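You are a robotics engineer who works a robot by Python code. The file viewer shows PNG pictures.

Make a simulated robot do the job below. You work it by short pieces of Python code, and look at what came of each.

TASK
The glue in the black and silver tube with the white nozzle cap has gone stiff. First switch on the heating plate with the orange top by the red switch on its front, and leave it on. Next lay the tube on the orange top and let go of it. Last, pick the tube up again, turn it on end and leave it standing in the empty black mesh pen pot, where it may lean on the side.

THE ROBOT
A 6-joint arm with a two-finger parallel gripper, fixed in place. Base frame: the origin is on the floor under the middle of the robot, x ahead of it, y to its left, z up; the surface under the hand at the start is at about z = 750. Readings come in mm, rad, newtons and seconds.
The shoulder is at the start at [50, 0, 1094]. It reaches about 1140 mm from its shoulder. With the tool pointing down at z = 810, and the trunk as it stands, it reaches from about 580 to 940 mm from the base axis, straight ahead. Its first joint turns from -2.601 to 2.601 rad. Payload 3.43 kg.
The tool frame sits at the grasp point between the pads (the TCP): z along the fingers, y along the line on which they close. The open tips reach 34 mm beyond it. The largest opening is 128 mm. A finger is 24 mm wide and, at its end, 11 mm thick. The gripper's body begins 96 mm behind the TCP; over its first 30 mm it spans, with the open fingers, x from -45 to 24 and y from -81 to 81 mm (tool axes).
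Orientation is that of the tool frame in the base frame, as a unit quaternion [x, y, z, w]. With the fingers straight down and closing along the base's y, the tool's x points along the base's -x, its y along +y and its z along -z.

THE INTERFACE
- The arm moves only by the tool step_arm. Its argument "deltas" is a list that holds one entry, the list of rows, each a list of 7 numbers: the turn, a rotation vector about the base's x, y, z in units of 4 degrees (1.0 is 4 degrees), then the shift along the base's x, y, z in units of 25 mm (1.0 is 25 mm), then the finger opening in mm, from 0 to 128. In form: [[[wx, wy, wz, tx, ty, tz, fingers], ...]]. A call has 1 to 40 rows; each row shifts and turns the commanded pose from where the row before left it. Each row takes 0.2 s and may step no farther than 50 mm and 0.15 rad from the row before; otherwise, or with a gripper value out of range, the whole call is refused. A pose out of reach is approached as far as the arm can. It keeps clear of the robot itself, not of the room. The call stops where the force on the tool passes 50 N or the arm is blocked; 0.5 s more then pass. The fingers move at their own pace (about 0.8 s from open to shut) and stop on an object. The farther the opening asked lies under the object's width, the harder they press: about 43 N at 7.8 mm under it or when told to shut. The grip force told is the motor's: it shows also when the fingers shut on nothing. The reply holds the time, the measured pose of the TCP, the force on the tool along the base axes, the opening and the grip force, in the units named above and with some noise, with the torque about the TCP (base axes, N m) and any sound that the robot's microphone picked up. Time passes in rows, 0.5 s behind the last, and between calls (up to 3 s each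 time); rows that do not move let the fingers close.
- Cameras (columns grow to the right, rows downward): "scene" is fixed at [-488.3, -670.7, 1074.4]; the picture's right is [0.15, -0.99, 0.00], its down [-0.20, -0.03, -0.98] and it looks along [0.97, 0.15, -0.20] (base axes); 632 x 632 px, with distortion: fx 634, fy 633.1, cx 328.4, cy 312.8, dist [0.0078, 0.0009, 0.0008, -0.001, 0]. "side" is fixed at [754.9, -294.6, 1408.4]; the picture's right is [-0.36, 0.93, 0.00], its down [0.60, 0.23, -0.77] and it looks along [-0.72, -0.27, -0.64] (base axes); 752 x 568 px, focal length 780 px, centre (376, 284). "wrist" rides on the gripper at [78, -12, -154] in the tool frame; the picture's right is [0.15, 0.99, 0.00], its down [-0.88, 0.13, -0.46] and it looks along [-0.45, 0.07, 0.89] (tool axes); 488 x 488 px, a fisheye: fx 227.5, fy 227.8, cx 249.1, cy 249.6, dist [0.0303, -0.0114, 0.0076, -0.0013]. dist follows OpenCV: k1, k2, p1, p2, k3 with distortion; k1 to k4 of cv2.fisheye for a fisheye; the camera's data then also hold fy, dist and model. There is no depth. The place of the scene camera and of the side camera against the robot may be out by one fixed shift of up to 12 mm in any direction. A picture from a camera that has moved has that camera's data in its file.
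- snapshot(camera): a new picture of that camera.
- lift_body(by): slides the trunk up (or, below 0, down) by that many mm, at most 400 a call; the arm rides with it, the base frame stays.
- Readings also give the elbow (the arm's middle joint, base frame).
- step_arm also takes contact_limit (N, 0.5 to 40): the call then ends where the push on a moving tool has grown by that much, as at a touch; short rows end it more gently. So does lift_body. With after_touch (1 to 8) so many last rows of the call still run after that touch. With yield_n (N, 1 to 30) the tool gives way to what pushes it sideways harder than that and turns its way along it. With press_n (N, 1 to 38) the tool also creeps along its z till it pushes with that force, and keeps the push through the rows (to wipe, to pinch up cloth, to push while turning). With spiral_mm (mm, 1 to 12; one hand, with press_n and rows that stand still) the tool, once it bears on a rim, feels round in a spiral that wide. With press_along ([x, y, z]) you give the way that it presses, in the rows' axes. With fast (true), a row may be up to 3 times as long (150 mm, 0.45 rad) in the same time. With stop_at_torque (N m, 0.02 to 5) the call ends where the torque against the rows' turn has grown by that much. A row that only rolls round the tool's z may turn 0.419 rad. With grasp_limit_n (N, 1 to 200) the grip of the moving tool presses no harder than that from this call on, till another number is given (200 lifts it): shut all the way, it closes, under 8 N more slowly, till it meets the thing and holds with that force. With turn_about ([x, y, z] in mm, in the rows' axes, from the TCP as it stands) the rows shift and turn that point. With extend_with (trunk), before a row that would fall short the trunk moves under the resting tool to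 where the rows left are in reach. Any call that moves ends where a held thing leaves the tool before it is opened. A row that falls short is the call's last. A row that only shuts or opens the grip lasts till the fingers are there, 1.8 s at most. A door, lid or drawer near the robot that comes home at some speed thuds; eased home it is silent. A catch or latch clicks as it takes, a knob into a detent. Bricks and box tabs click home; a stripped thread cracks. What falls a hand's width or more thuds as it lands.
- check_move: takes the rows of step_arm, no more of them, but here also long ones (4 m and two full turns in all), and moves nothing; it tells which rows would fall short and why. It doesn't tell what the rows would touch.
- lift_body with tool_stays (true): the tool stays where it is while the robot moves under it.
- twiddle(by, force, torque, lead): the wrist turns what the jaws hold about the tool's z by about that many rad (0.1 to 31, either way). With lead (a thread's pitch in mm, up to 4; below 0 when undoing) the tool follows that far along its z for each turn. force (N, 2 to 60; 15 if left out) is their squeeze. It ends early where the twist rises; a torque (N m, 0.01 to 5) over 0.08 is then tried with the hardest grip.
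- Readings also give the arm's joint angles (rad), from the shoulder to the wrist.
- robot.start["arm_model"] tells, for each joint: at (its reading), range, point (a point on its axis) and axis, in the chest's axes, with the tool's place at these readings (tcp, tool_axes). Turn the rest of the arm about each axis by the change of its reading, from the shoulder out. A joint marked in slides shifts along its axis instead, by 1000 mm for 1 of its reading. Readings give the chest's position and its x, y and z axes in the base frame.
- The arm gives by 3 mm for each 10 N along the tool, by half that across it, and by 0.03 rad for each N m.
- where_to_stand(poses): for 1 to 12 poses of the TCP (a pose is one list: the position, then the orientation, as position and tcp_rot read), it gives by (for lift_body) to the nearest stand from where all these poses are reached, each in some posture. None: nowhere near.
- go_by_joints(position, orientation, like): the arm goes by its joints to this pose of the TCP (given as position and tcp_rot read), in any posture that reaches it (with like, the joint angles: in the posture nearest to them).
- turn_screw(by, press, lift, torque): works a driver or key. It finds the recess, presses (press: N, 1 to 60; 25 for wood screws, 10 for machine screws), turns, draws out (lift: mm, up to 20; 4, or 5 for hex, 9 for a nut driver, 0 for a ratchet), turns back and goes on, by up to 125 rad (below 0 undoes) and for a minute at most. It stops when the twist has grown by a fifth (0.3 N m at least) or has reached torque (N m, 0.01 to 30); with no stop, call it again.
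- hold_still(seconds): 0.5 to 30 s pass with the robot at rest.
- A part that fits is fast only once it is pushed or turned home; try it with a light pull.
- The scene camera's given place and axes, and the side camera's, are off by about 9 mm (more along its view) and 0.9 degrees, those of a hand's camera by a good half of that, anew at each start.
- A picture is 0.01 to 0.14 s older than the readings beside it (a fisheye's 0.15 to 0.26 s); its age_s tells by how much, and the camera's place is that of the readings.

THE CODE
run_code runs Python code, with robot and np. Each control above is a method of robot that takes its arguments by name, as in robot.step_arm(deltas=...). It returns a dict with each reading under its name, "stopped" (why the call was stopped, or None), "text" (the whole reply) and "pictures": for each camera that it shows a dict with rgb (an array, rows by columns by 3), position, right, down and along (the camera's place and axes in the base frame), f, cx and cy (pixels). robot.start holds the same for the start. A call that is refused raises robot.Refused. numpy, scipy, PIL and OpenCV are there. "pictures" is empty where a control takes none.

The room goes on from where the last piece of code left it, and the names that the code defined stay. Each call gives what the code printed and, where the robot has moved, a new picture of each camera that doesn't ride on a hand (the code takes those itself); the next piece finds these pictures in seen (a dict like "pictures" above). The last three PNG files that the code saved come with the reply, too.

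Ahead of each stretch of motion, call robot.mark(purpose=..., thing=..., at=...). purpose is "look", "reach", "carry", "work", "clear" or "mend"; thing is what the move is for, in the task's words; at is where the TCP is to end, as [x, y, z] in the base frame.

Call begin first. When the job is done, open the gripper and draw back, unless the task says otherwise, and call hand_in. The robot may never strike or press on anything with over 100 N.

Request:
begin()

```text
The code runs in /workdir/runs/start0.
t: 0.0
position: [261.0, -609.5, 983.5]
tcp_rot: [0.0, 1.0, -0.001, 0.001]
ft_force: [-0.5, -0.1, -0.5]
torque: [-0.02, 0.02, -0.04]
width: 128.3
gripper_force: 0.0
joint angles: [1.237, 1.777, 0.0, 0.14, 0.0, -1.777, -1.237]
elbow: [230.9, -515.3, 1206.9]
trunk travel left (down, up): [-569.0, 141.0]
chest position: [0.4, 0.1, 1094.6]
chest axes: [[1.0, 0.0, 0.0002], [0.0, 1.0, 0.0], [-0.0002, 0.0, 1.0]]
at 0 s; pictures: scene, side
```

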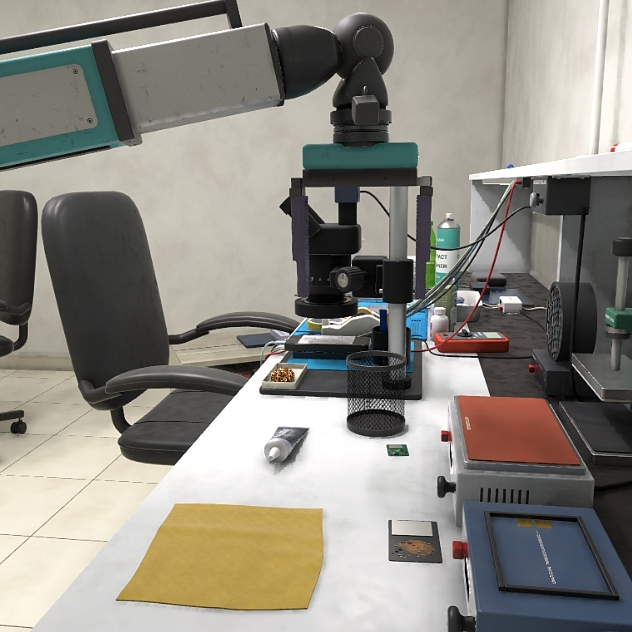

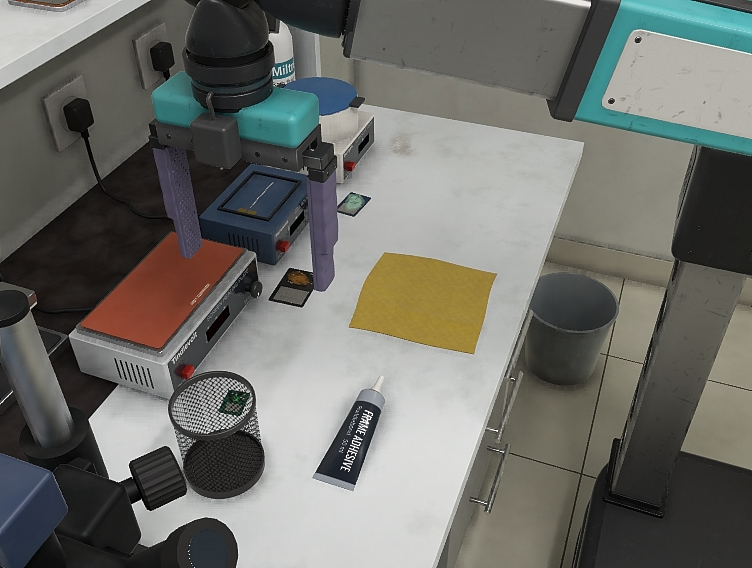

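```python
import cv2, json
from PIL import Image
print(robot.start.keys())
print(robot.start['arm_model'])
pics={}
for c in ['scene','side','wrist']:
    r=robot.snapshot(camera=c)
    pics[c]=r['pictures'][c]
    print(c,{k:v for k,v in pics[c].items() if k!='rgb'})
print(r['text'])
def crop(p,box,s,name):
    im=Image.fromarray(p['rgb']).crop(box)
    im=im.resize((int(im.width*s),int(im.height*s)),Image.BICUBIC); im.save(name)
crop(pics['wrist'],(0,0,488,488),2,'w.png')
crop(pics['scene'],(240,330,632,600),3,'sc.png')
crop(pics['side'],(50,220,420,520),3,'si.png')
```

```text
dict_keys(['stopped', 'text', 't', 'position', 'tcp_rot', 'ft_force', 'torque', 'width', 'gripper_force', 'joint angles', 'elbow', 'trunk travel left (down, up)', 'chest position', 'chest axes', 'pictures', 'arm_model'])
{'at': [1.23744, 1.77675, 0.0, 0.13893, 0.0, -1.77675, -1.23744], 'range': [[-2.56563, 2.56563], [0.66323, 2.40855], [0.0, 0.0], [0.0, 0.38397], [-2.86234, 2.86234], [-2.00713, 2.00713], [-3.00197, 3.00197]], 'point': [[50.2, 0.0, -129.9], [50.2, 0.0, 0.1], [178.4, -369.9, 82.0], [229.3, -517.0, 114.5], [229.3, -517.0, 114.5], [261.3, -609.5, 134.9], [261.3, -609.5, 69.9]], 'axis': [[-0.0002, 0.0, -1.0], [-0.9449, -0.3273, 0.0002], [0.0, 0.0, 0.0], [0.3204, -0.9249, 0.2045], [0.3204, -0.9249, 0.2045], [-0.9449, -0.3273, 0.0002], [-0.0002, -0.0001, -1.0]], 'slides': [False, False, False, True, False, False, False], 'tcp': [261.3, -609.5, -111.1], 'tool_axes': [[-1.0, 0.0, 0.0002], [0.0, 1.0, -0.0001], [-0.0002, -0.0001, -1.0]]}
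scene {'position': array([-488.3, -670.7, 1074.4]), 'right': array([ 0.1494, -0.9888,  0.    ]), 'down': array([-0.1965, -0.0297, -0.9801]), 'along': array([ 0.9691,  0.1464, -0.1987]), 'f': 634.0, 'cx': 328.4, 'cy': 312.8, 'fy': 633.1, 'dist': array([ 0.0078,  0.0009,  0.0008, -0.001 ,  0.    ]), 'model': 'radial', 'age_s': 0.091}
side {'position': array([ 754.9, -294.6, 1408.4]), 'right': array([-0.3551,  0.9348,  0.    ]), 'down': array([ 0.5999,  0.2278, -0.767 ]), 'along': array([-0.717 , -0.2723, -0.6417]), 'f': 780.3, 'cx': 376.0, 'cy': 284.0, 'age_s': 0.061}
wrist {'position': array([ 183.7, -621.6, 1136.4]), 'right': array([-1.454e-01,  9.894e-01,  3.000e-04]), 'down': array([0.8812, 0.1294, 0.4547]), 'along': array([ 0.4498,  0.0663, -0.8907]), 'f': 227.5, 'cx': 249.1, 'cy': 249.6, 'fy': 227.8, 'dist': array([ 0.0303, -0.0114,  0.0076, -0.0013]), 'model': 'fisheye', 'age_s': 0.244}
taken
at 0 s; pictures: w.png, sc.png, si.png
```

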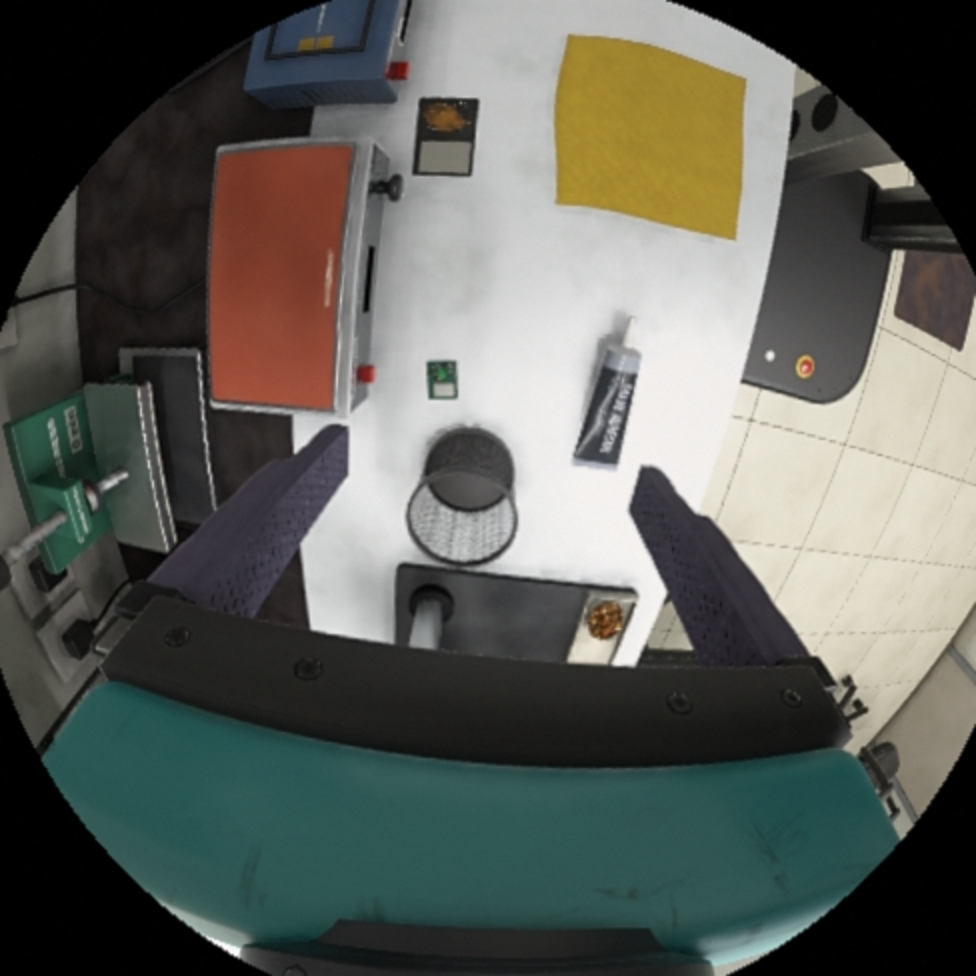

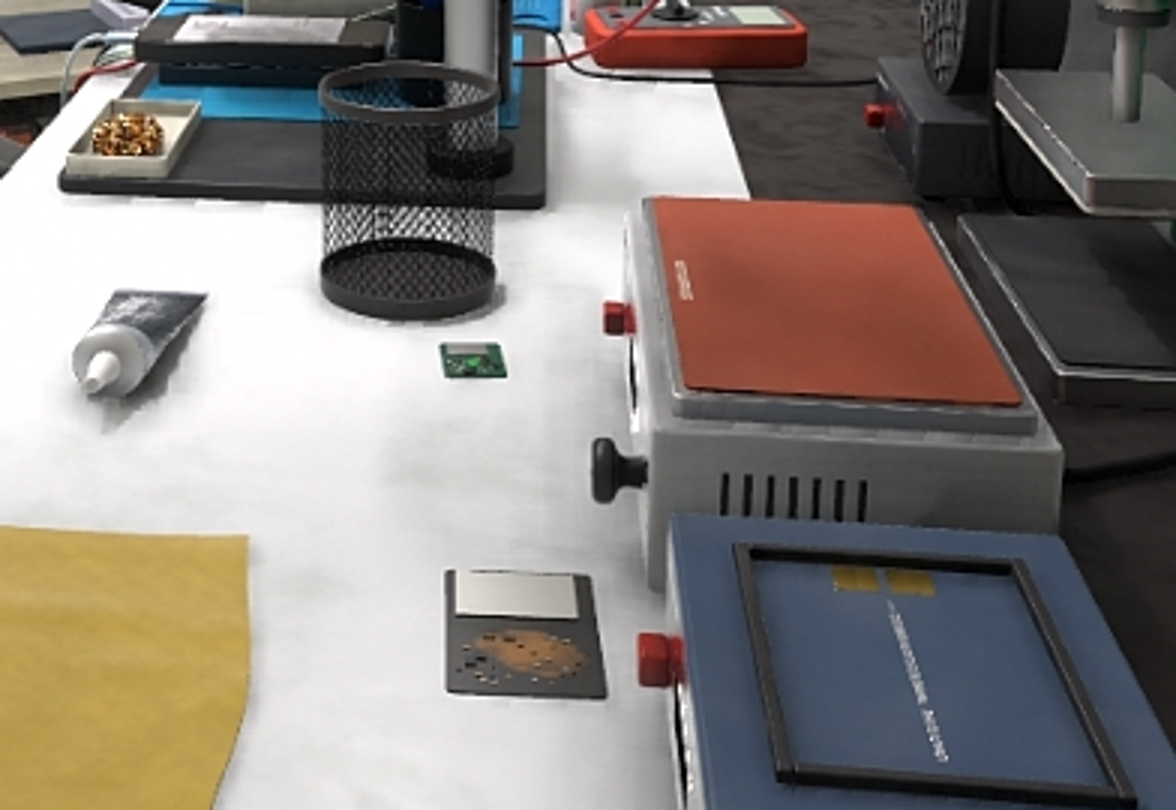

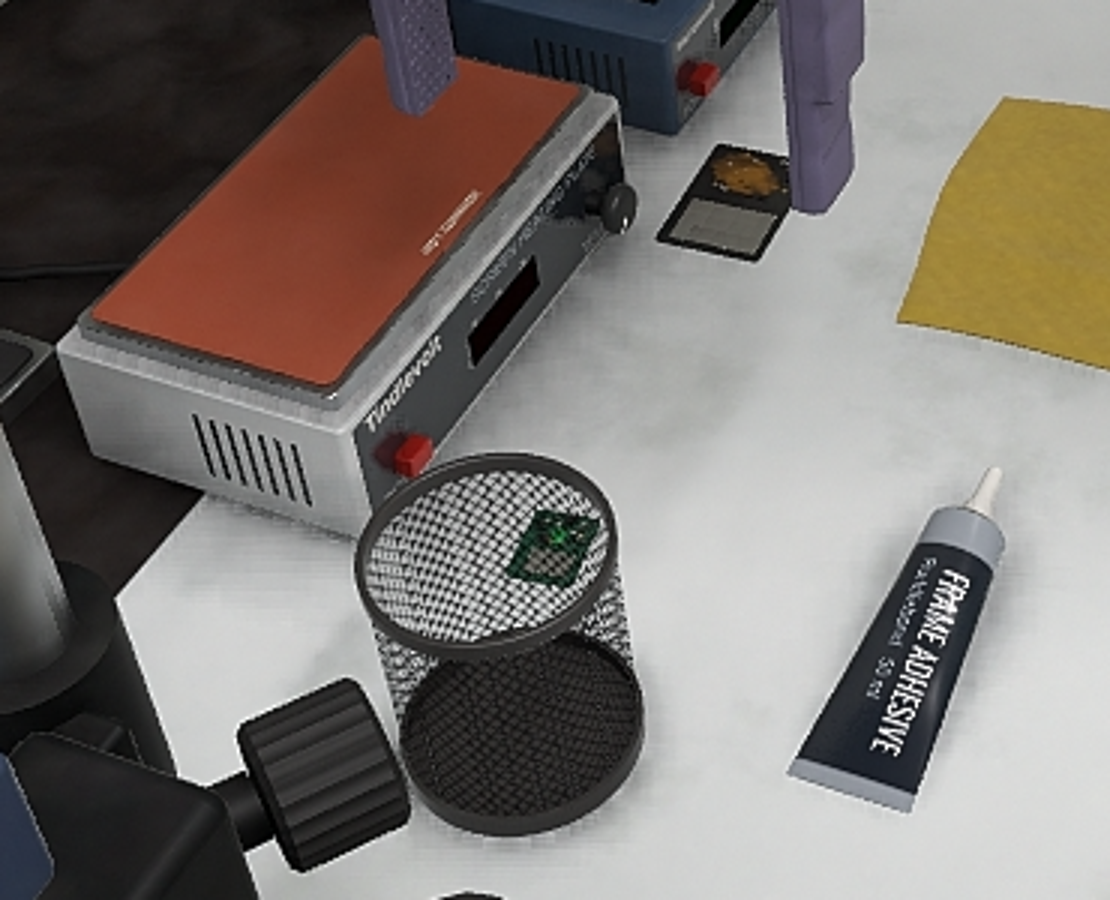

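```python
from scipy.spatial.transform import Rotation as Rot
from PIL import ImageDraw
def K(p): return np.array([[p['f'],0,p['cx']],[0,p.get('fy',p['f']),p['cy']],[0,0,1.]])
def RR(p):
    M=np.array([p['right'],p['down'],p['along']],float).T
    U,S,Vt=np.linalg.svd(M); return U@Vt
def ray(p,uv):
    pt=np.array([[uv]],float)
    if p.get('model')=='fisheye':
        x=(uv[0]-p['cx'])/p['f']; y=(uv[1]-p['cy'])/p['fy']; td=np.hypot(x,y); th=td; k=p['dist']
        for i in range(30): th=td/(1+k[0]*th**2+k[1]*th**4+k[2]*th**6+k[3]*th**8)
        d=np.array([np.sin(th)*x/max(td,1e-9),np.sin(th)*y/max(td,1e-9),np.cos(th)])
    else:
        n=cv2.undistortPoints(pt,K(p),np.array(p.get('dist',np.zeros(5)),float))[0,0]; d=np.array([n[0],n[1],1.])
    d=RR(p)@d; return np.array(p['position'],float),d/np.linalg.norm(d)
def proj(p,X):
    c=RR(p).T@(np.array(X,float)-p['position'])
    if p.get('model')=='fisheye':
        r=np.hypot(c[0],c[1]); th=np.arctan2(r,c[2]); k=p['dist']; td=th*(1+k[0]*th**2+k[1]*th**4+k[2]*th**6+k[3]*th**8)
        return np.array([p['f']*td*c[0]/r+p['cx'],p['fy']*td*c[1]/r+p['cy']])
    return cv2.projectPoints(c.reshape(1,1,3),np.zeros(3),np.zeros(3),K(p),np.array(p.get('dist',np.zeros(5)),float))[0][0,0]
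def onz(p,uv,z):
    o,d=ray(p,uv); return o+d*(z-o[2])/d[2]
def tri(obs):
    A=np.zeros((3,3));b=np.zeros(3)
    for p,uv in obs:
        o,d=ray(p,uv); M=np.eye(3)-np.outer(d,d); A+=M;b+=M@o
    X=np.linalg.solve(A,b)
    return X,[np.round(proj(p,X)-uv,1) for p,uv in obs]
def zoom(p,box,s,name=None,step=10,pts=()):
    im=Image.fromarray(p['rgb']).crop(box)
    im=im.resize((int(im.width*s),int(im.height*s)),Image.BICUBIC)
    d=ImageDraw.Draw(im)
    for x in range((box[0]//step+1)*step,box[2],step):
        X=(x+.5-box[0])*s; d.line([(X,0),(X,8)],fill=(0,255,0)); d.text((X+2,8),str(x),fill=(0,200,0))
    for y in range((box[1]//step+1)*step,box[3],step):
        Y=(y+.5-box[1])*s; d.line([(0,Y),(8,Y)],fill=(0,255,0)); d.text((10,Y-4),str(y),fill=(0,200,0))
    for X in pts:
        u,v=proj(p,X); U=(u+.5-box[0])*s; V=(v+.5-box[1])*s
        d.ellipse([U-2,V-2,U+2,V+2],outline=(255,0,255),fill=(255,0,255))
    if name: im.save(name)
    return im
np.set_printoptions(precision=2,suppress=True)
P0=dict(pics)
def sc(u,v): return (240+u/3-.5,330+v/3-.5)
def si(u,v): return (50+u/3-.5,220+v/3-.5)
def wr(u,v): return (u/2-.5,v/2-.5)
F={
'or_far_front':(sc(652,198),si(330,387),wr(333,411)),
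'or_far_back':(sc(915,207),si(91,316),wr(211,400)),
'or_near_front':(sc(686,388),si(587,86),wr(353,146)),
'or_near_back':(sc(1023,405),si(363,35),wr(218,154)),
'switch':(sc(612,317),si(415,454),wr(367,374)),
'cloth1':(sc(248,536),si(897,321),wr(557,204)),
'cloth2':((174.5,503),(474.5,353),wr(736,239)),
'cloth3':((116,600),(496.5,274),wr(746,79)),
'cloth4':((308,608.5),si(1003,98),wr(568,35)),
'nozzle':(sc(90,387),si(995,468),wr(632,317)),
'crimpL':(sc(116,290),si(911,811),wr(617,470)),
'crimpR':(sc(208,293),si(787,773),wr(573,464)),
'pcb':(sc(473,360),si(556,547),wr(443,380)),
'card1':(sc(446,570),si(757,262),wr(472,177)),
'card2':(sc(590,573),si(656,240),wr(413,175)),
'bluesw':(sc(655,659),si(701,78),wr(399,71)),
}
for k,v in F.items():
    obs=[(P0[c],uv) for c,uv in zip(['scene','side','wrist'],v)]
    print(k,*tri(obs))
zoom(P0['side'],(130,100,370,310),4,'a.png')
zoom(P0['scene'],(270,130,460,320),5,'b.png')
zoom(P0['side'],(160,340,220,400),14,'c.png')
```

```text
or_far_front [ 283.23 -722.72  820.41] [array([ 5.2, -3.5]), array([-1.8,  1.6]), array([ 5.5, -2.2])]
or_far_back [ 282.56 -826.6   822.7 ] [array([ 4.5, -3.9]), array([-3.1, -0.3]), array([ 5.8, -2.2])]
or_near_front [  92.98 -723.83  819.56] [array([ 6. , -2.7]), array([-3.,  1.]), array([ 6.8, -1.8])]
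or_near_back [  95.22 -827.62  821.91] [array([ 7.3, -4.5]), array([-1.7, -0. ]), array([ 6.5, -0.9])]
switch [ 264.13 -708.59  773.68] [array([ 6.2, -2.7]), array([-2.2,  0.9]), array([ 6. , -1.6])]
cloth1 [ 106.64 -579.22  746.36] [array([4.6, 0. ]), array([-1.5,  1.1]), array([ 4. , -0.7])]
cloth2 [  95.22 -420.93  745.3 ] [array([1.7, 0.4]), array([-1.4,  1.3]), array([ 2. , -0.5])]
cloth3 [ -63.09 -434.2   744.59] [array([0.5, 1.7]), array([-1.7,  0.1]), array([1.7, 0.3])]
cloth4 [ -52.2  -592.49  746.19] [array([4.7, 1.5]), array([-2. ,  0.1]), array([ 4., -0.])]
nozzle [ 186.25 -505.09  761.97] [array([ 4.8, -1.2]), array([-0.6,  3.1]), array([ 3.7, -1.9])]
crimpL [ 328.17 -481.8   745.91] [array([ 3.7, -1.6]), array([-0.6,  3.2]), array([ 2.8, -1.8])]
crimpR [ 328.94 -525.74  746.88] [array([ 4.2, -1.7]), array([0.4, 2.9]), array([ 2.7, -1.7])]
pcb [ 267.85 -650.28  748.3 ] [array([ 4.7, -1.8]), array([-2. ,  1.6]), array([ 4.5, -1.6])]
card1 [  94.6  -648.83  747.12] [array([ 5.8, -0.8]), array([-1.7,  1. ]), array([ 4.8, -0.9])]
card2 [  97.95 -695.71  748.53] [array([ 5.4, -1.2]), array([-2.3,  0.5]), array([ 5. , -0.9])]
bluesw [  13.6  -713.64  771.16] [array([ 8.5, -1.7]), array([-2.3,  0.4]), array([ 6.5, -0.7])]
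at 0 s; pictures: a.png, b.png, c.png
```

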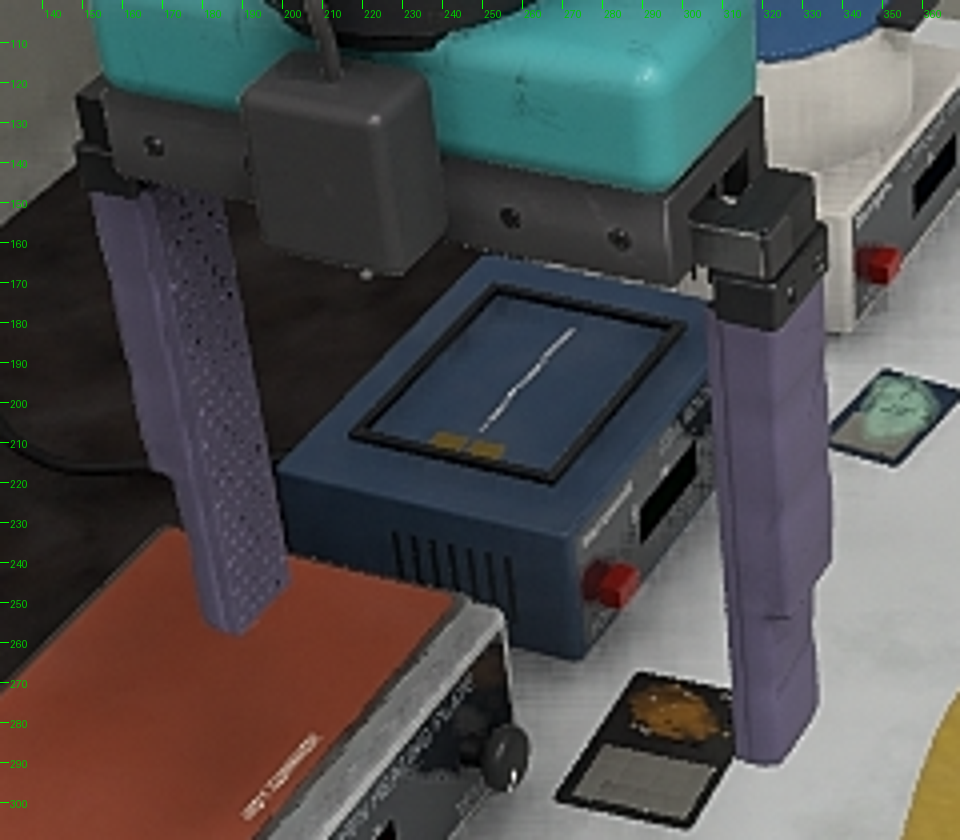

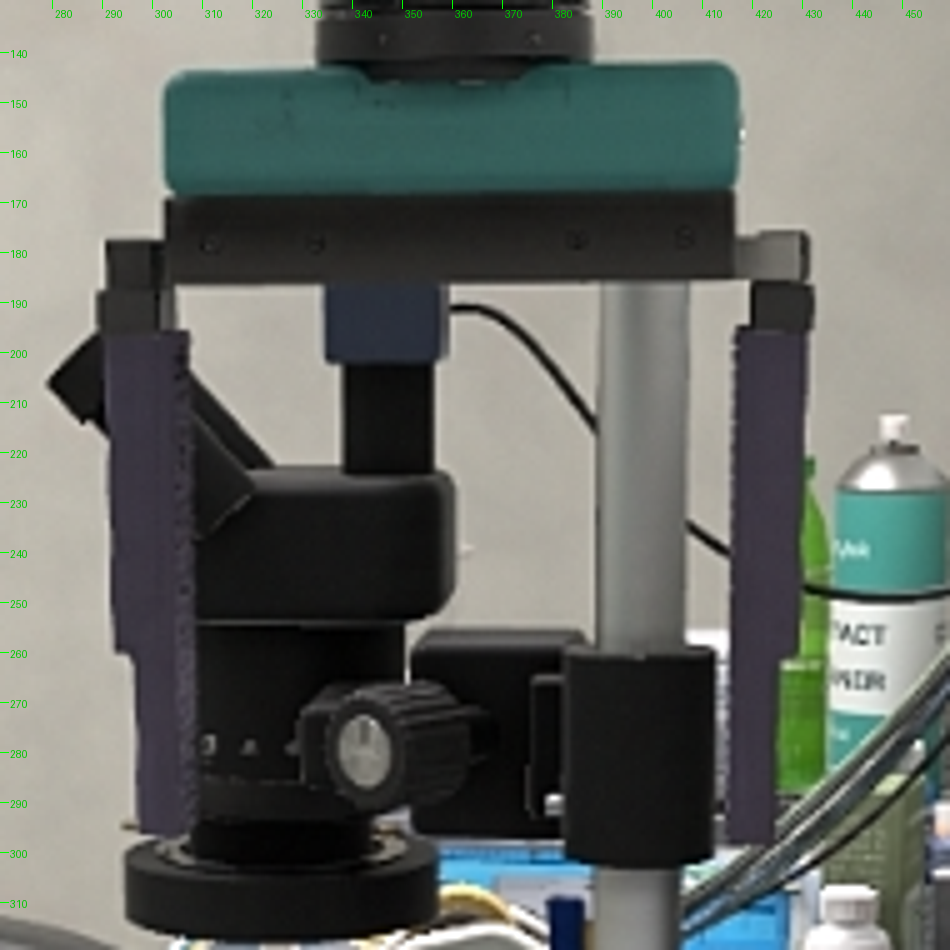

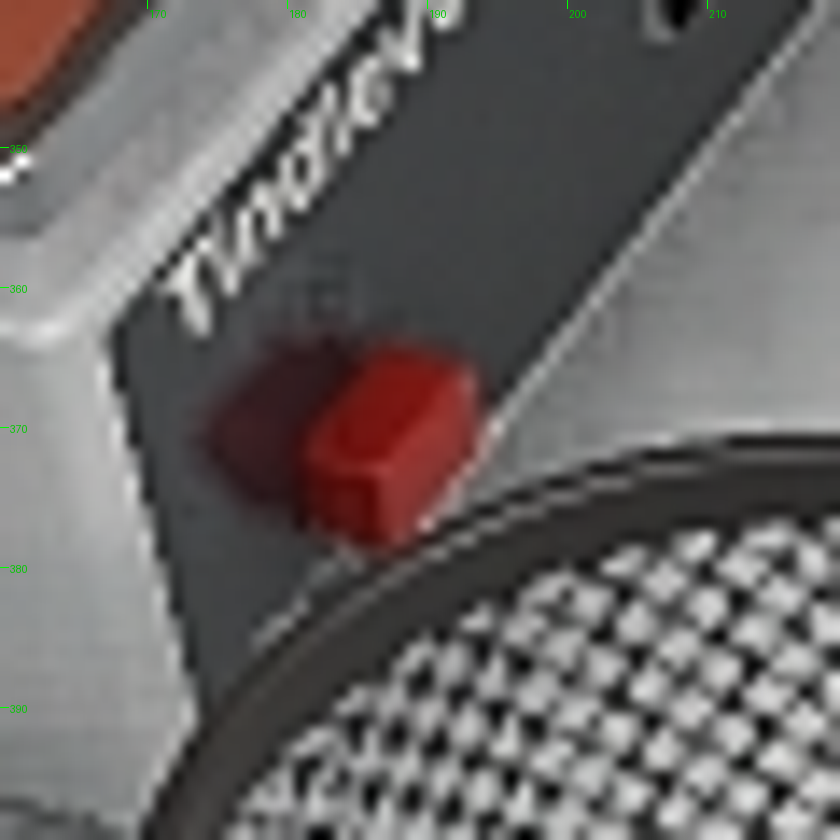

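```python
def T(r): return np.array(r['position'],float),Rot.from_quat(r['tcp_rot']).as_matrix()
p0,R0=T(robot.start)
def tips(p,R,w):
    return [p+R@np.array([x,s*(w/2+t),34]) for s in (1,-1) for t in (0,11) for x in (12,-12)]
tp=tips(p0,R0,128)
for c in P0: print(c,[tuple(np.round(proj(P0[c],X),1)) for X in tp])
def hcat(ims,name):
    W=sum(i.width for i in ims);H=max(i.height for i in ims);o=Image.new('RGB',(W,H));x=0
    for i in ims: o.paste(i,(x,0));x+=i.width
    o.save(name)
hcat([zoom(P0['side'],(160,220,220,280),10,pts=tp),zoom(P0['side'],(295,255,355,315),10,pts=tp)],'a.png')
hcat([zoom(P0['scene'],(275,265,335,325),10,pts=tp),zoom(P0['scene'],(395,265,455,325),10,pts=tp)],'b.png')
hcat([zoom(P0['wrist'],(135,195,195,255),10,pts=tp),zoom(P0['wrist'],(300,215,360,275),10,pts=tp)],'c.png')
```

```text
scene [(np.float64(317.0), np.float64(291.0)), (np.float64(320.3), np.float64(287.8)), (np.float64(308.0), np.float64(290.8)), (np.float64(311.5), np.float64(287.6)), (np.float64(425.3), np.float64(293.6)), (np.float64(425.3), np.float64(290.2)), (np.float64(434.9), np.float64(293.8)), (np.float64(434.6), np.float64(290.4))]
side [(np.float64(316.8), np.float64(274.8)), (np.float64(306.0), np.float64(290.4)), (np.float64(327.7), np.float64(277.5)), (np.float64(317.1), np.float64(293.2)), (np.float64(196.7), np.float64(245.1)), (np.float64(183.6), np.float64(259.3)), (np.float64(186.9), np.float64(242.7)), (np.float64(173.6), np.float64(256.7))]
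wrist [(np.float64(321.0), np.float64(230.3)), (np.float64(314.2), np.float64(253.3)), (np.float64(331.8), np.float64(232.1)), (np.float64(324.7), np.float64(254.8)), (np.float64(179.7), np.float64(210.8)), (np.float64(179.1), np.float64(235.6)), (np.float64(167.9), np.float64(209.5)), (np.float64(167.8), np.float64(234.2))]
at 0 s; pictures: a.png, b.png, c.png
```

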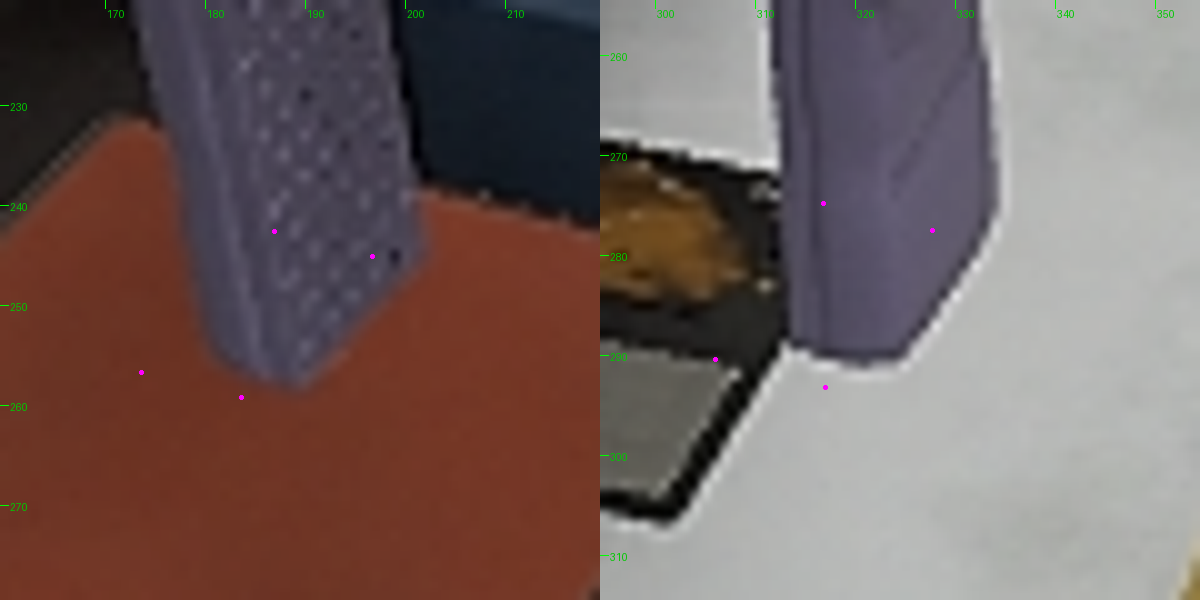

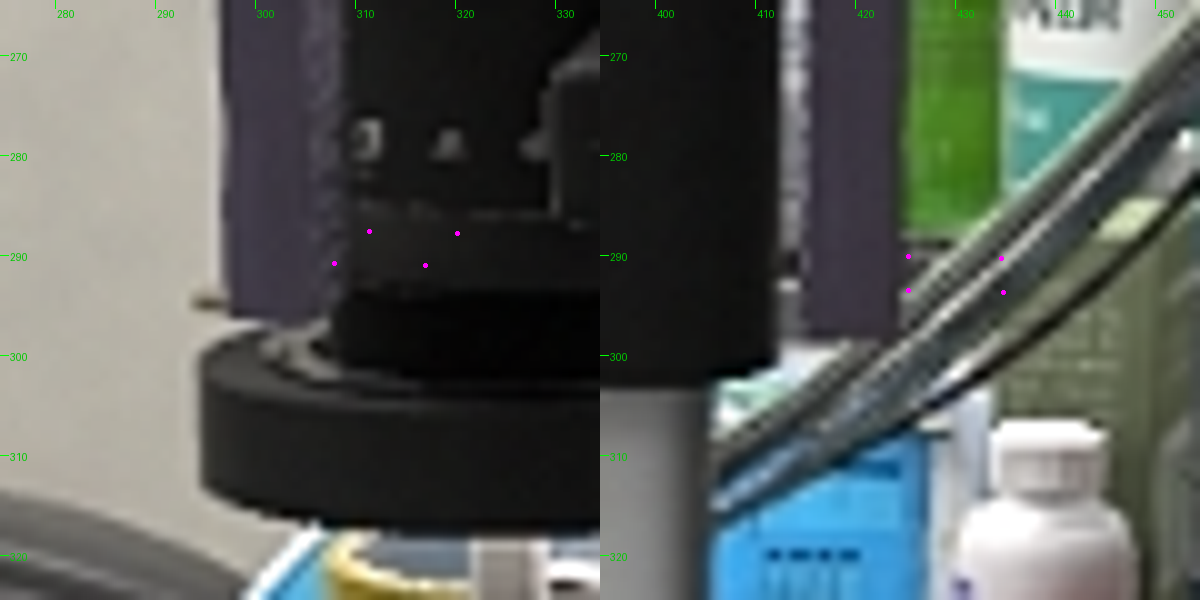

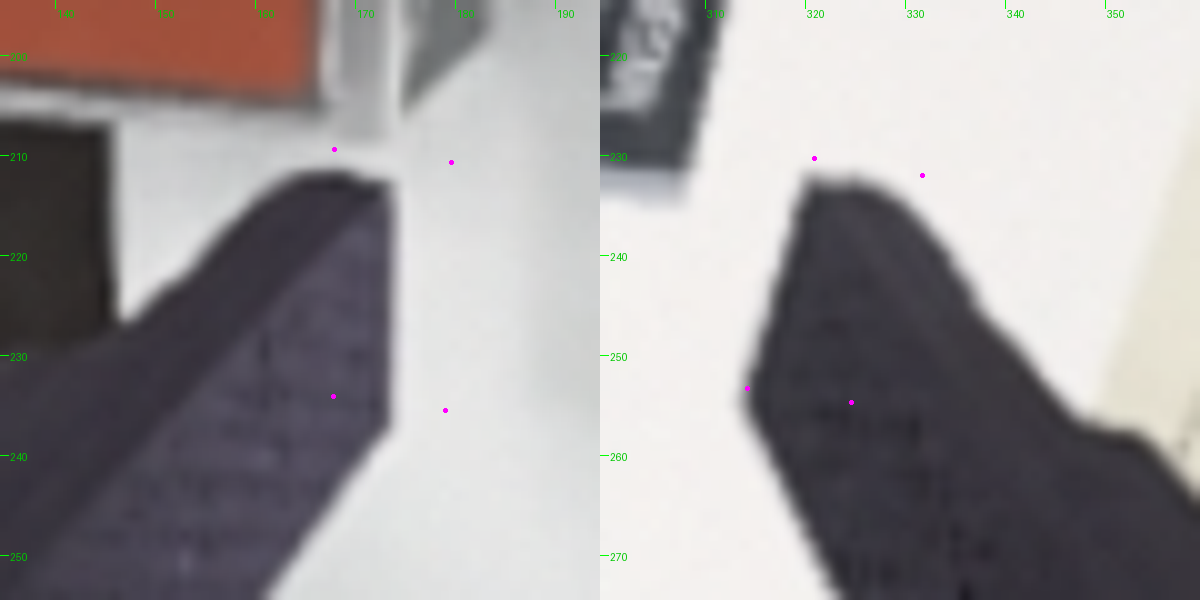

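```python
from scipy.optimize import least_squares
def corr(p,c):
    q=dict(p); M=RR(p); M2=M@Rot.from_rotvec(c[3:]).as_matrix()
    q['position']=np.array(p['position'])+M@c[:3]; q['right'],q['down'],q['along']=M2.T; return q
CAM=['scene','side','wrist']
known=[('scene',P0['scene'],tp[0],(305.6,296.6)),('scene',P0['scene'],tp[2],(297,296.3)),('scene',P0['scene'],tp[4],(415,298.4)),('scene',P0['scene'],tp[6],(424.5,298.5)),
('side',P0['side'],tp[1],(313.2,289.2)),('side',P0['side'],tp[3],(324.3,291.7)),('side',P0['side'],tp[2],(334.8,276)),('side',P0['side'],tp[4],(202.6,244.5)),('side',P0['side'],tp[5],(189.8,258.6)),('side',P0['side'],tp[7],(180.2,255.8)),
('wrist',P0['wrist'],tp[0],(320,232)),('wrist',P0['wrist'],tp[1],(313.5,255)),('wrist',P0['wrist'],tp[4],(173.9,212.3)),('wrist',P0['wrist'],tp[5],(173.5,237.2))]
OBS={k:[(c,P0[c],uv) for c,uv in zip(CAM,v)] for k,v in F.items()}
flat=['cloth1','cloth2','cloth3','cloth4','card1','card2']
def BA(verbose=True):
    ks=list(OBS)
    X0=np.array([tri([(p,uv) for c,p,uv in OBS[k]])[0] for k in ks])
    def res(v):
        C={c:v[6*i:6*i+6] for i,c in enumerate(CAM)}; X=v[19:].reshape(-1,3); r=[]; cache={}
        def cp(c,p):
            if id(p) not in cache: cache[id(p)]=corr(p,C[c])
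            return cache[id(p)]
        for k,x in zip(ks,X):
            for c,p,uv in OBS[k]: r+=list((proj(cp(c,p),x)-uv)/0.7)
            if k in flat: r.append((x[2]-v[18])/1.0)
        for c,p,x,uv in known: r+=list((proj(cp(c,p),x)-uv)/0.7)
        for c in CAM:
            s=0.55 if c=='wrist' else 1
            r+=list(C[c][:3]/(np.array([6,6,9])*s))+list(C[c][3:]/(0.01*s))
        r.append((v[18]-751.5)/4)
        return np.array(r)
    s=least_squares(res,np.r_[np.zeros(18),751,X0.ravel()],loss='soft_l1',x_scale='jac')
    C={c:s.x[6*i:6*i+6] for i,c in enumerate(CAM)}
    X=dict(zip(ks,s.x[19:].reshape(-1,3)))
    if verbose:
        print('cost',s.cost,'flat',s.x[18])
        for c in CAM: print(c,C[c][:3],np.degrees(C[c][3:]))
        for k in ks: print(k,X[k],[np.round(proj(corr(p,C[c]),X[k])-uv,1) for c,p,uv in OBS[k]])
        print([np.round(proj(corr(p,C[c]),x)-uv,1) for c,p,x,uv in known])
    return C,X
C,X=BA()
Q={c:corr(P0[c],C[c]) for c in CAM}
hcat([zoom(Q['side'],(155,360,275,510),5),zoom(Q['scene'],(330,340,420,445),7)],'a.png')
zoom(Q['wrist'],(190,145,340,295),7,'b.png')
hcat([zoom(Q['side'],(300,365,400,500),7),zoom(Q['scene'],(255,415,320,480),9)],'c.png')
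```

```text
cost 20.187608551082295 flat 751.7787090657908
scene [ 7.61 -9.05  5.  ] [-0.19  0.38  0.51]
side [-1.66  2.15  4.77] [ 0.08 -0.41  0.11]
wrist [ 3.77 -1.97  6.53] [-0.02 -0.26  0.2 ]
or_far_front [ 284.82 -727.03  821.69] [array([-0.2, -0.3]), array([0.1, 0.4]), array([-0.6, -0.4])]
or_far_back [ 284.01 -831.35  821.99] [array([-0.5,  0.1]), array([-1.1, -0.2]), array([ 0.3, -0.5])]
or_near_front [  97.36 -726.93  822.16] [array([-0.8,  0.1]), array([-0.8,  0.2]), array([-0.4, -0.8])]
or_near_back [  98.07 -830.67  822.44] [array([ 0.4, -0.1]), array([ 1.1, -0. ]), array([0. , 0.6])]
switch [ 266.35 -712.25  775.79] [array([ 0.5, -0.1]), array([ 0., -0.]), array([0.9, 0.1])]
cloth1 [ 113.18 -583.48  752.  ] [array([-0.1,  0.2]), array([ 0. , -0.1]), array([-0.2,  0.3])]
cloth2 [ 103.54 -427.79  752.2 ] [array([-0.3,  0.4]), array([-0.7, -0.1]), array([0.2, 0.7])]
cloth3 [ -51.41 -439.75  751.1 ] [array([ 0. , -0.1]), array([ 0. , -0.3]), array([0.1, 0.1])]
cloth4 [ -42.31 -595.89  751.44] [array([-0.2, -0.1]), array([-0.1, -0.1]), array([-0.3, -0.1])]
nozzle [ 190.77 -511.02  768.08] [array([ 0.9, -0.3]), array([0.3, 0.4]), array([ 0.4, -0.6])]
crimpL [ 330.13 -488.39  751.  ] [array([-0.3,  0.1]), array([-0.1, -0.1]), array([-0.2,  0.2])]
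crimpR [ 330.95 -532.12  751.46] [array([0.2, 0. ]), array([ 0.7, -0. ]), array([-1. ,  0.3])]
pcb [ 270.26 -654.53  751.75] [array([-0.4,  0.1]), array([-0.2, -0.1]), array([-0.2,  0.1])]
card1 [ 100.38 -652.22  751.73] [array([ 0. , -0.1]), array([0.3, 0.1]), array([-0.3, -0. ])]
card2 [ 103.06 -698.96  752.15] [array([-0.6,  0.3]), array([-0.2, -0.1]), array([-0.5,  0.1])]
bluesw [  19.92 -715.86  774.4 ] [array([ 0.8, -0.2]), array([0.4, 0.3]), array([ 0.8, -0.1])]
[array([ 0.6, -0. ]), array([0.1, 0.1]), array([ 0. , -0.1]), array([ 0.1, -0. ]), array([-0.2,  0. ]), array([-0.1,  0.3]), array([-0. ,  0.3]), array([ 0.5, -0.4]), array([ 0.2, -0.3]), array([-0.2, -0. ]), array([ 0.2, -0.5]), array([-0.1,  0.3]), array([ 0.2, -0.2]), array([0.4, 0.4])]
at 0 s; pictures: a.png, b.png, c.png
```

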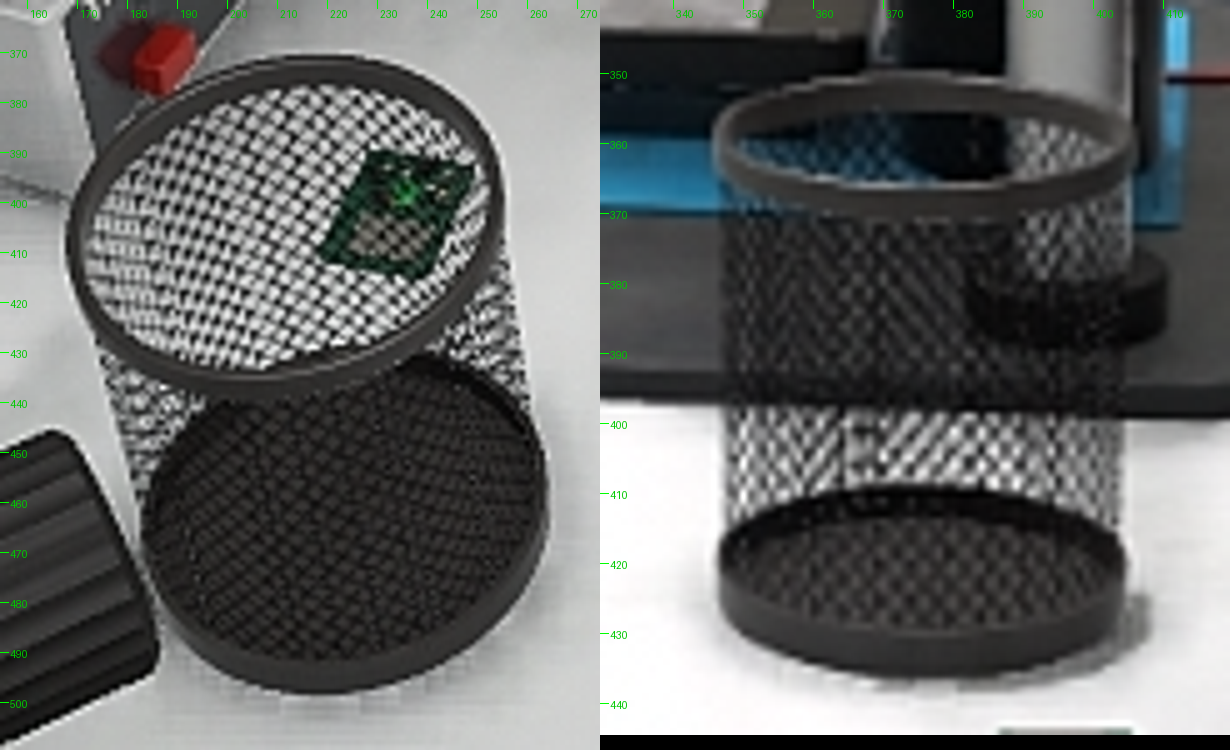

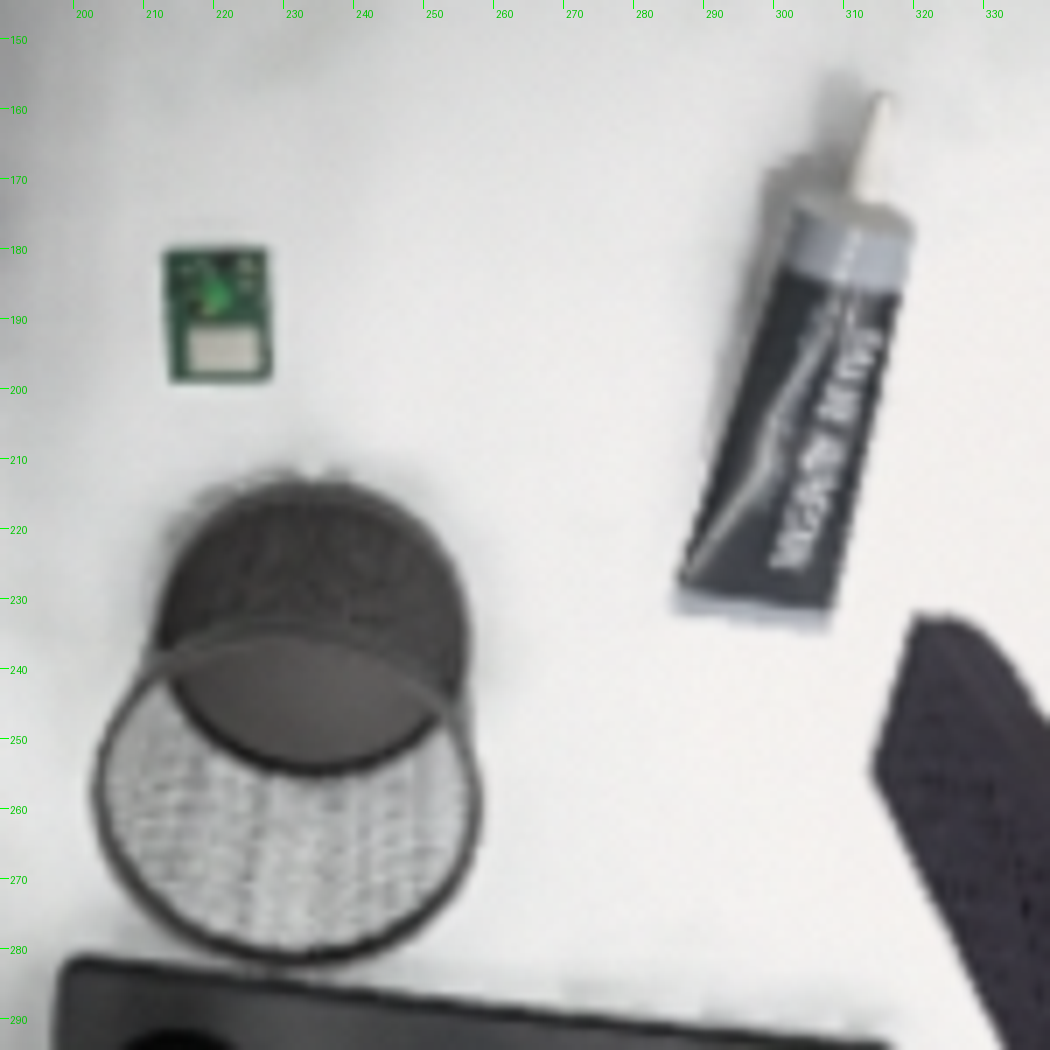

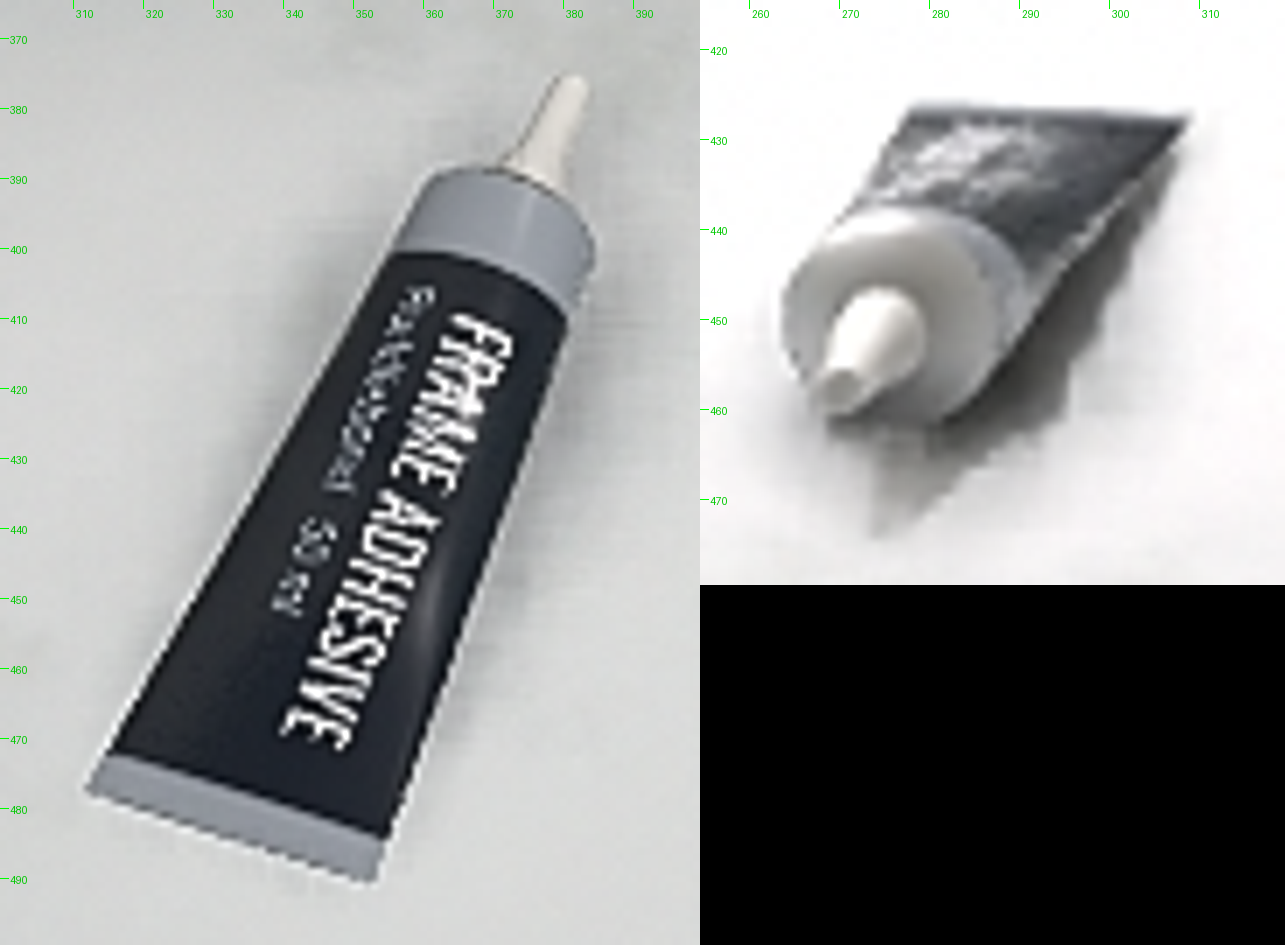

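```python
def t3(a=None,b=None,c=None): 
    return tri([(Q[k],uv) for k,uv in zip(CAM,(a,b,c)) if uv is not None])
print('pot top',t3((375.8,357.7),(211.5,403),(230.5,258)))
print('pot bot',t3((375.6,423),(223.3,466),(234.2,233.5)))
zt=t3((375.8,357.7),(211.5,403),(230.5,258))[0][2]
for uv in [(202.3,257),(258.3,260),(230,283),(232,233.5)]: print(onz(Q['wrist'],uv,zt))
for uv in [(167.5,408),(255.3,398),(219,370.3)]: print(onz(Q['side'],uv,zt))
print('shoulder',t3((275.5,450),None,(311.2,175.5)))
for uv in [(302.7,174.5),(320,177),(300.5,183),(318.3,186.5)]: print(onz(Q['wrist'],uv,765))
for uv in [(360,391),(384.7,401),(355,401),(381,410)]: print(onz(Q['side'],uv,765))
print('sw corners top-front near/far',t3((441.5,432.5),(193,365.5),(187,183.3)),t3((441.5,430),(186,372.8),(187,190)))
print('knob micro',t3((342,279),(178,472)))
print('pole base',t3((396,378),(60,440),(215,301)))
print('plate corners',t3((456,472),(256,254),(194,79)),t3((448.5,401),(167,363),(174,206)))
print('base corner',onz(Q['scene'],(422,399),751),onz(Q['scene'],(260,394),751))
print('shelf',onz(Q['scene'],(470,175),1110))
hcat([zoom(Q['scene'],(430,415,470,455),14,step=5),zoom(Q['wrist'],(160,165,200,205),14,step=5)],'a.png')
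zoom(Q['side'],(0,270,300,568),3.5,'b.png',step=20)
zoom(Q['scene'],(250,120,632,450),3,'c.png',step=20)
```

```text
pot top (array([ 347.53, -622.41,  846.69]), [array([0.2, 1.7]), array([ 1. , -1.7]), array([-0.2,  1.7])])
pot bot (array([ 349.51, -622.65,  752.61]), [array([0.2, 1.4]), array([ 0.9, -1.6]), array([-0.2,  1.3])])
[ 349.01 -663.09  846.69]
[ 342.31 -582.64  846.69]
[ 388.31 -618.84  846.69]
[ 306.72 -624.35  846.69]
[ 369.83 -657.66  846.69]
[ 329.53 -586.4   846.69]
[ 309.9  -636.95  846.69]
shoulder (array([ 221.47, -510.79,  764.61]), [array([0.6, 0.2]), array([0.4, 0.1])])
[ 222.59 -525.98  765.  ]
[ 220.97 -496.39  765.  ]
[ 237.04 -526.71  765.  ]
[ 237.14 -495.63  765.  ]
[ 217.56 -526.04  765.  ]
[ 221.56 -495.59  765.  ]
[ 232.95 -525.68  765.  ]
[ 234.9  -494.82  765.  ]
sw corners top-front near/far (array([ 260.37, -707.76,  780.63]), [array([-0.9,  0.6]), array([ 0.5, -0.4]), array([-1. ,  0.5])]) (array([ 271.89, -708.41,  779.44]), [array([-0.7,  0.5]), array([ 1.7, -0. ]), array([-1.6,  0.6])])
knob micro (array([ 480.82, -559.77,  935.52]), [array([-0.3,  0.1]), array([-0.5, -0.2])])
pole base (array([ 438.02, -667.8 ,  829.89]), [array([ 14.6, -23.3]), array([59.1, 31.9]), array([-15.3,  -4. ])])
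plate corners (array([  98.62, -711.41,  810.24]), [array([-5.6, -3. ]), array([0.1, 5.4]), array([-4.9, -4.1])]) (array([ 290.24, -717.1 ,  810.61]), [array([-0.4,  0.8]), array([-0.3, -0.9]), array([-0. ,  0.6])])
base corner [ 467.64 -686.34  751.  ] [ 460.71 -430.07  751.  ]
shelf [2546.69 -899.57 1110.  ]
at 0 s; pictures: a.png, b.png, c.png
```

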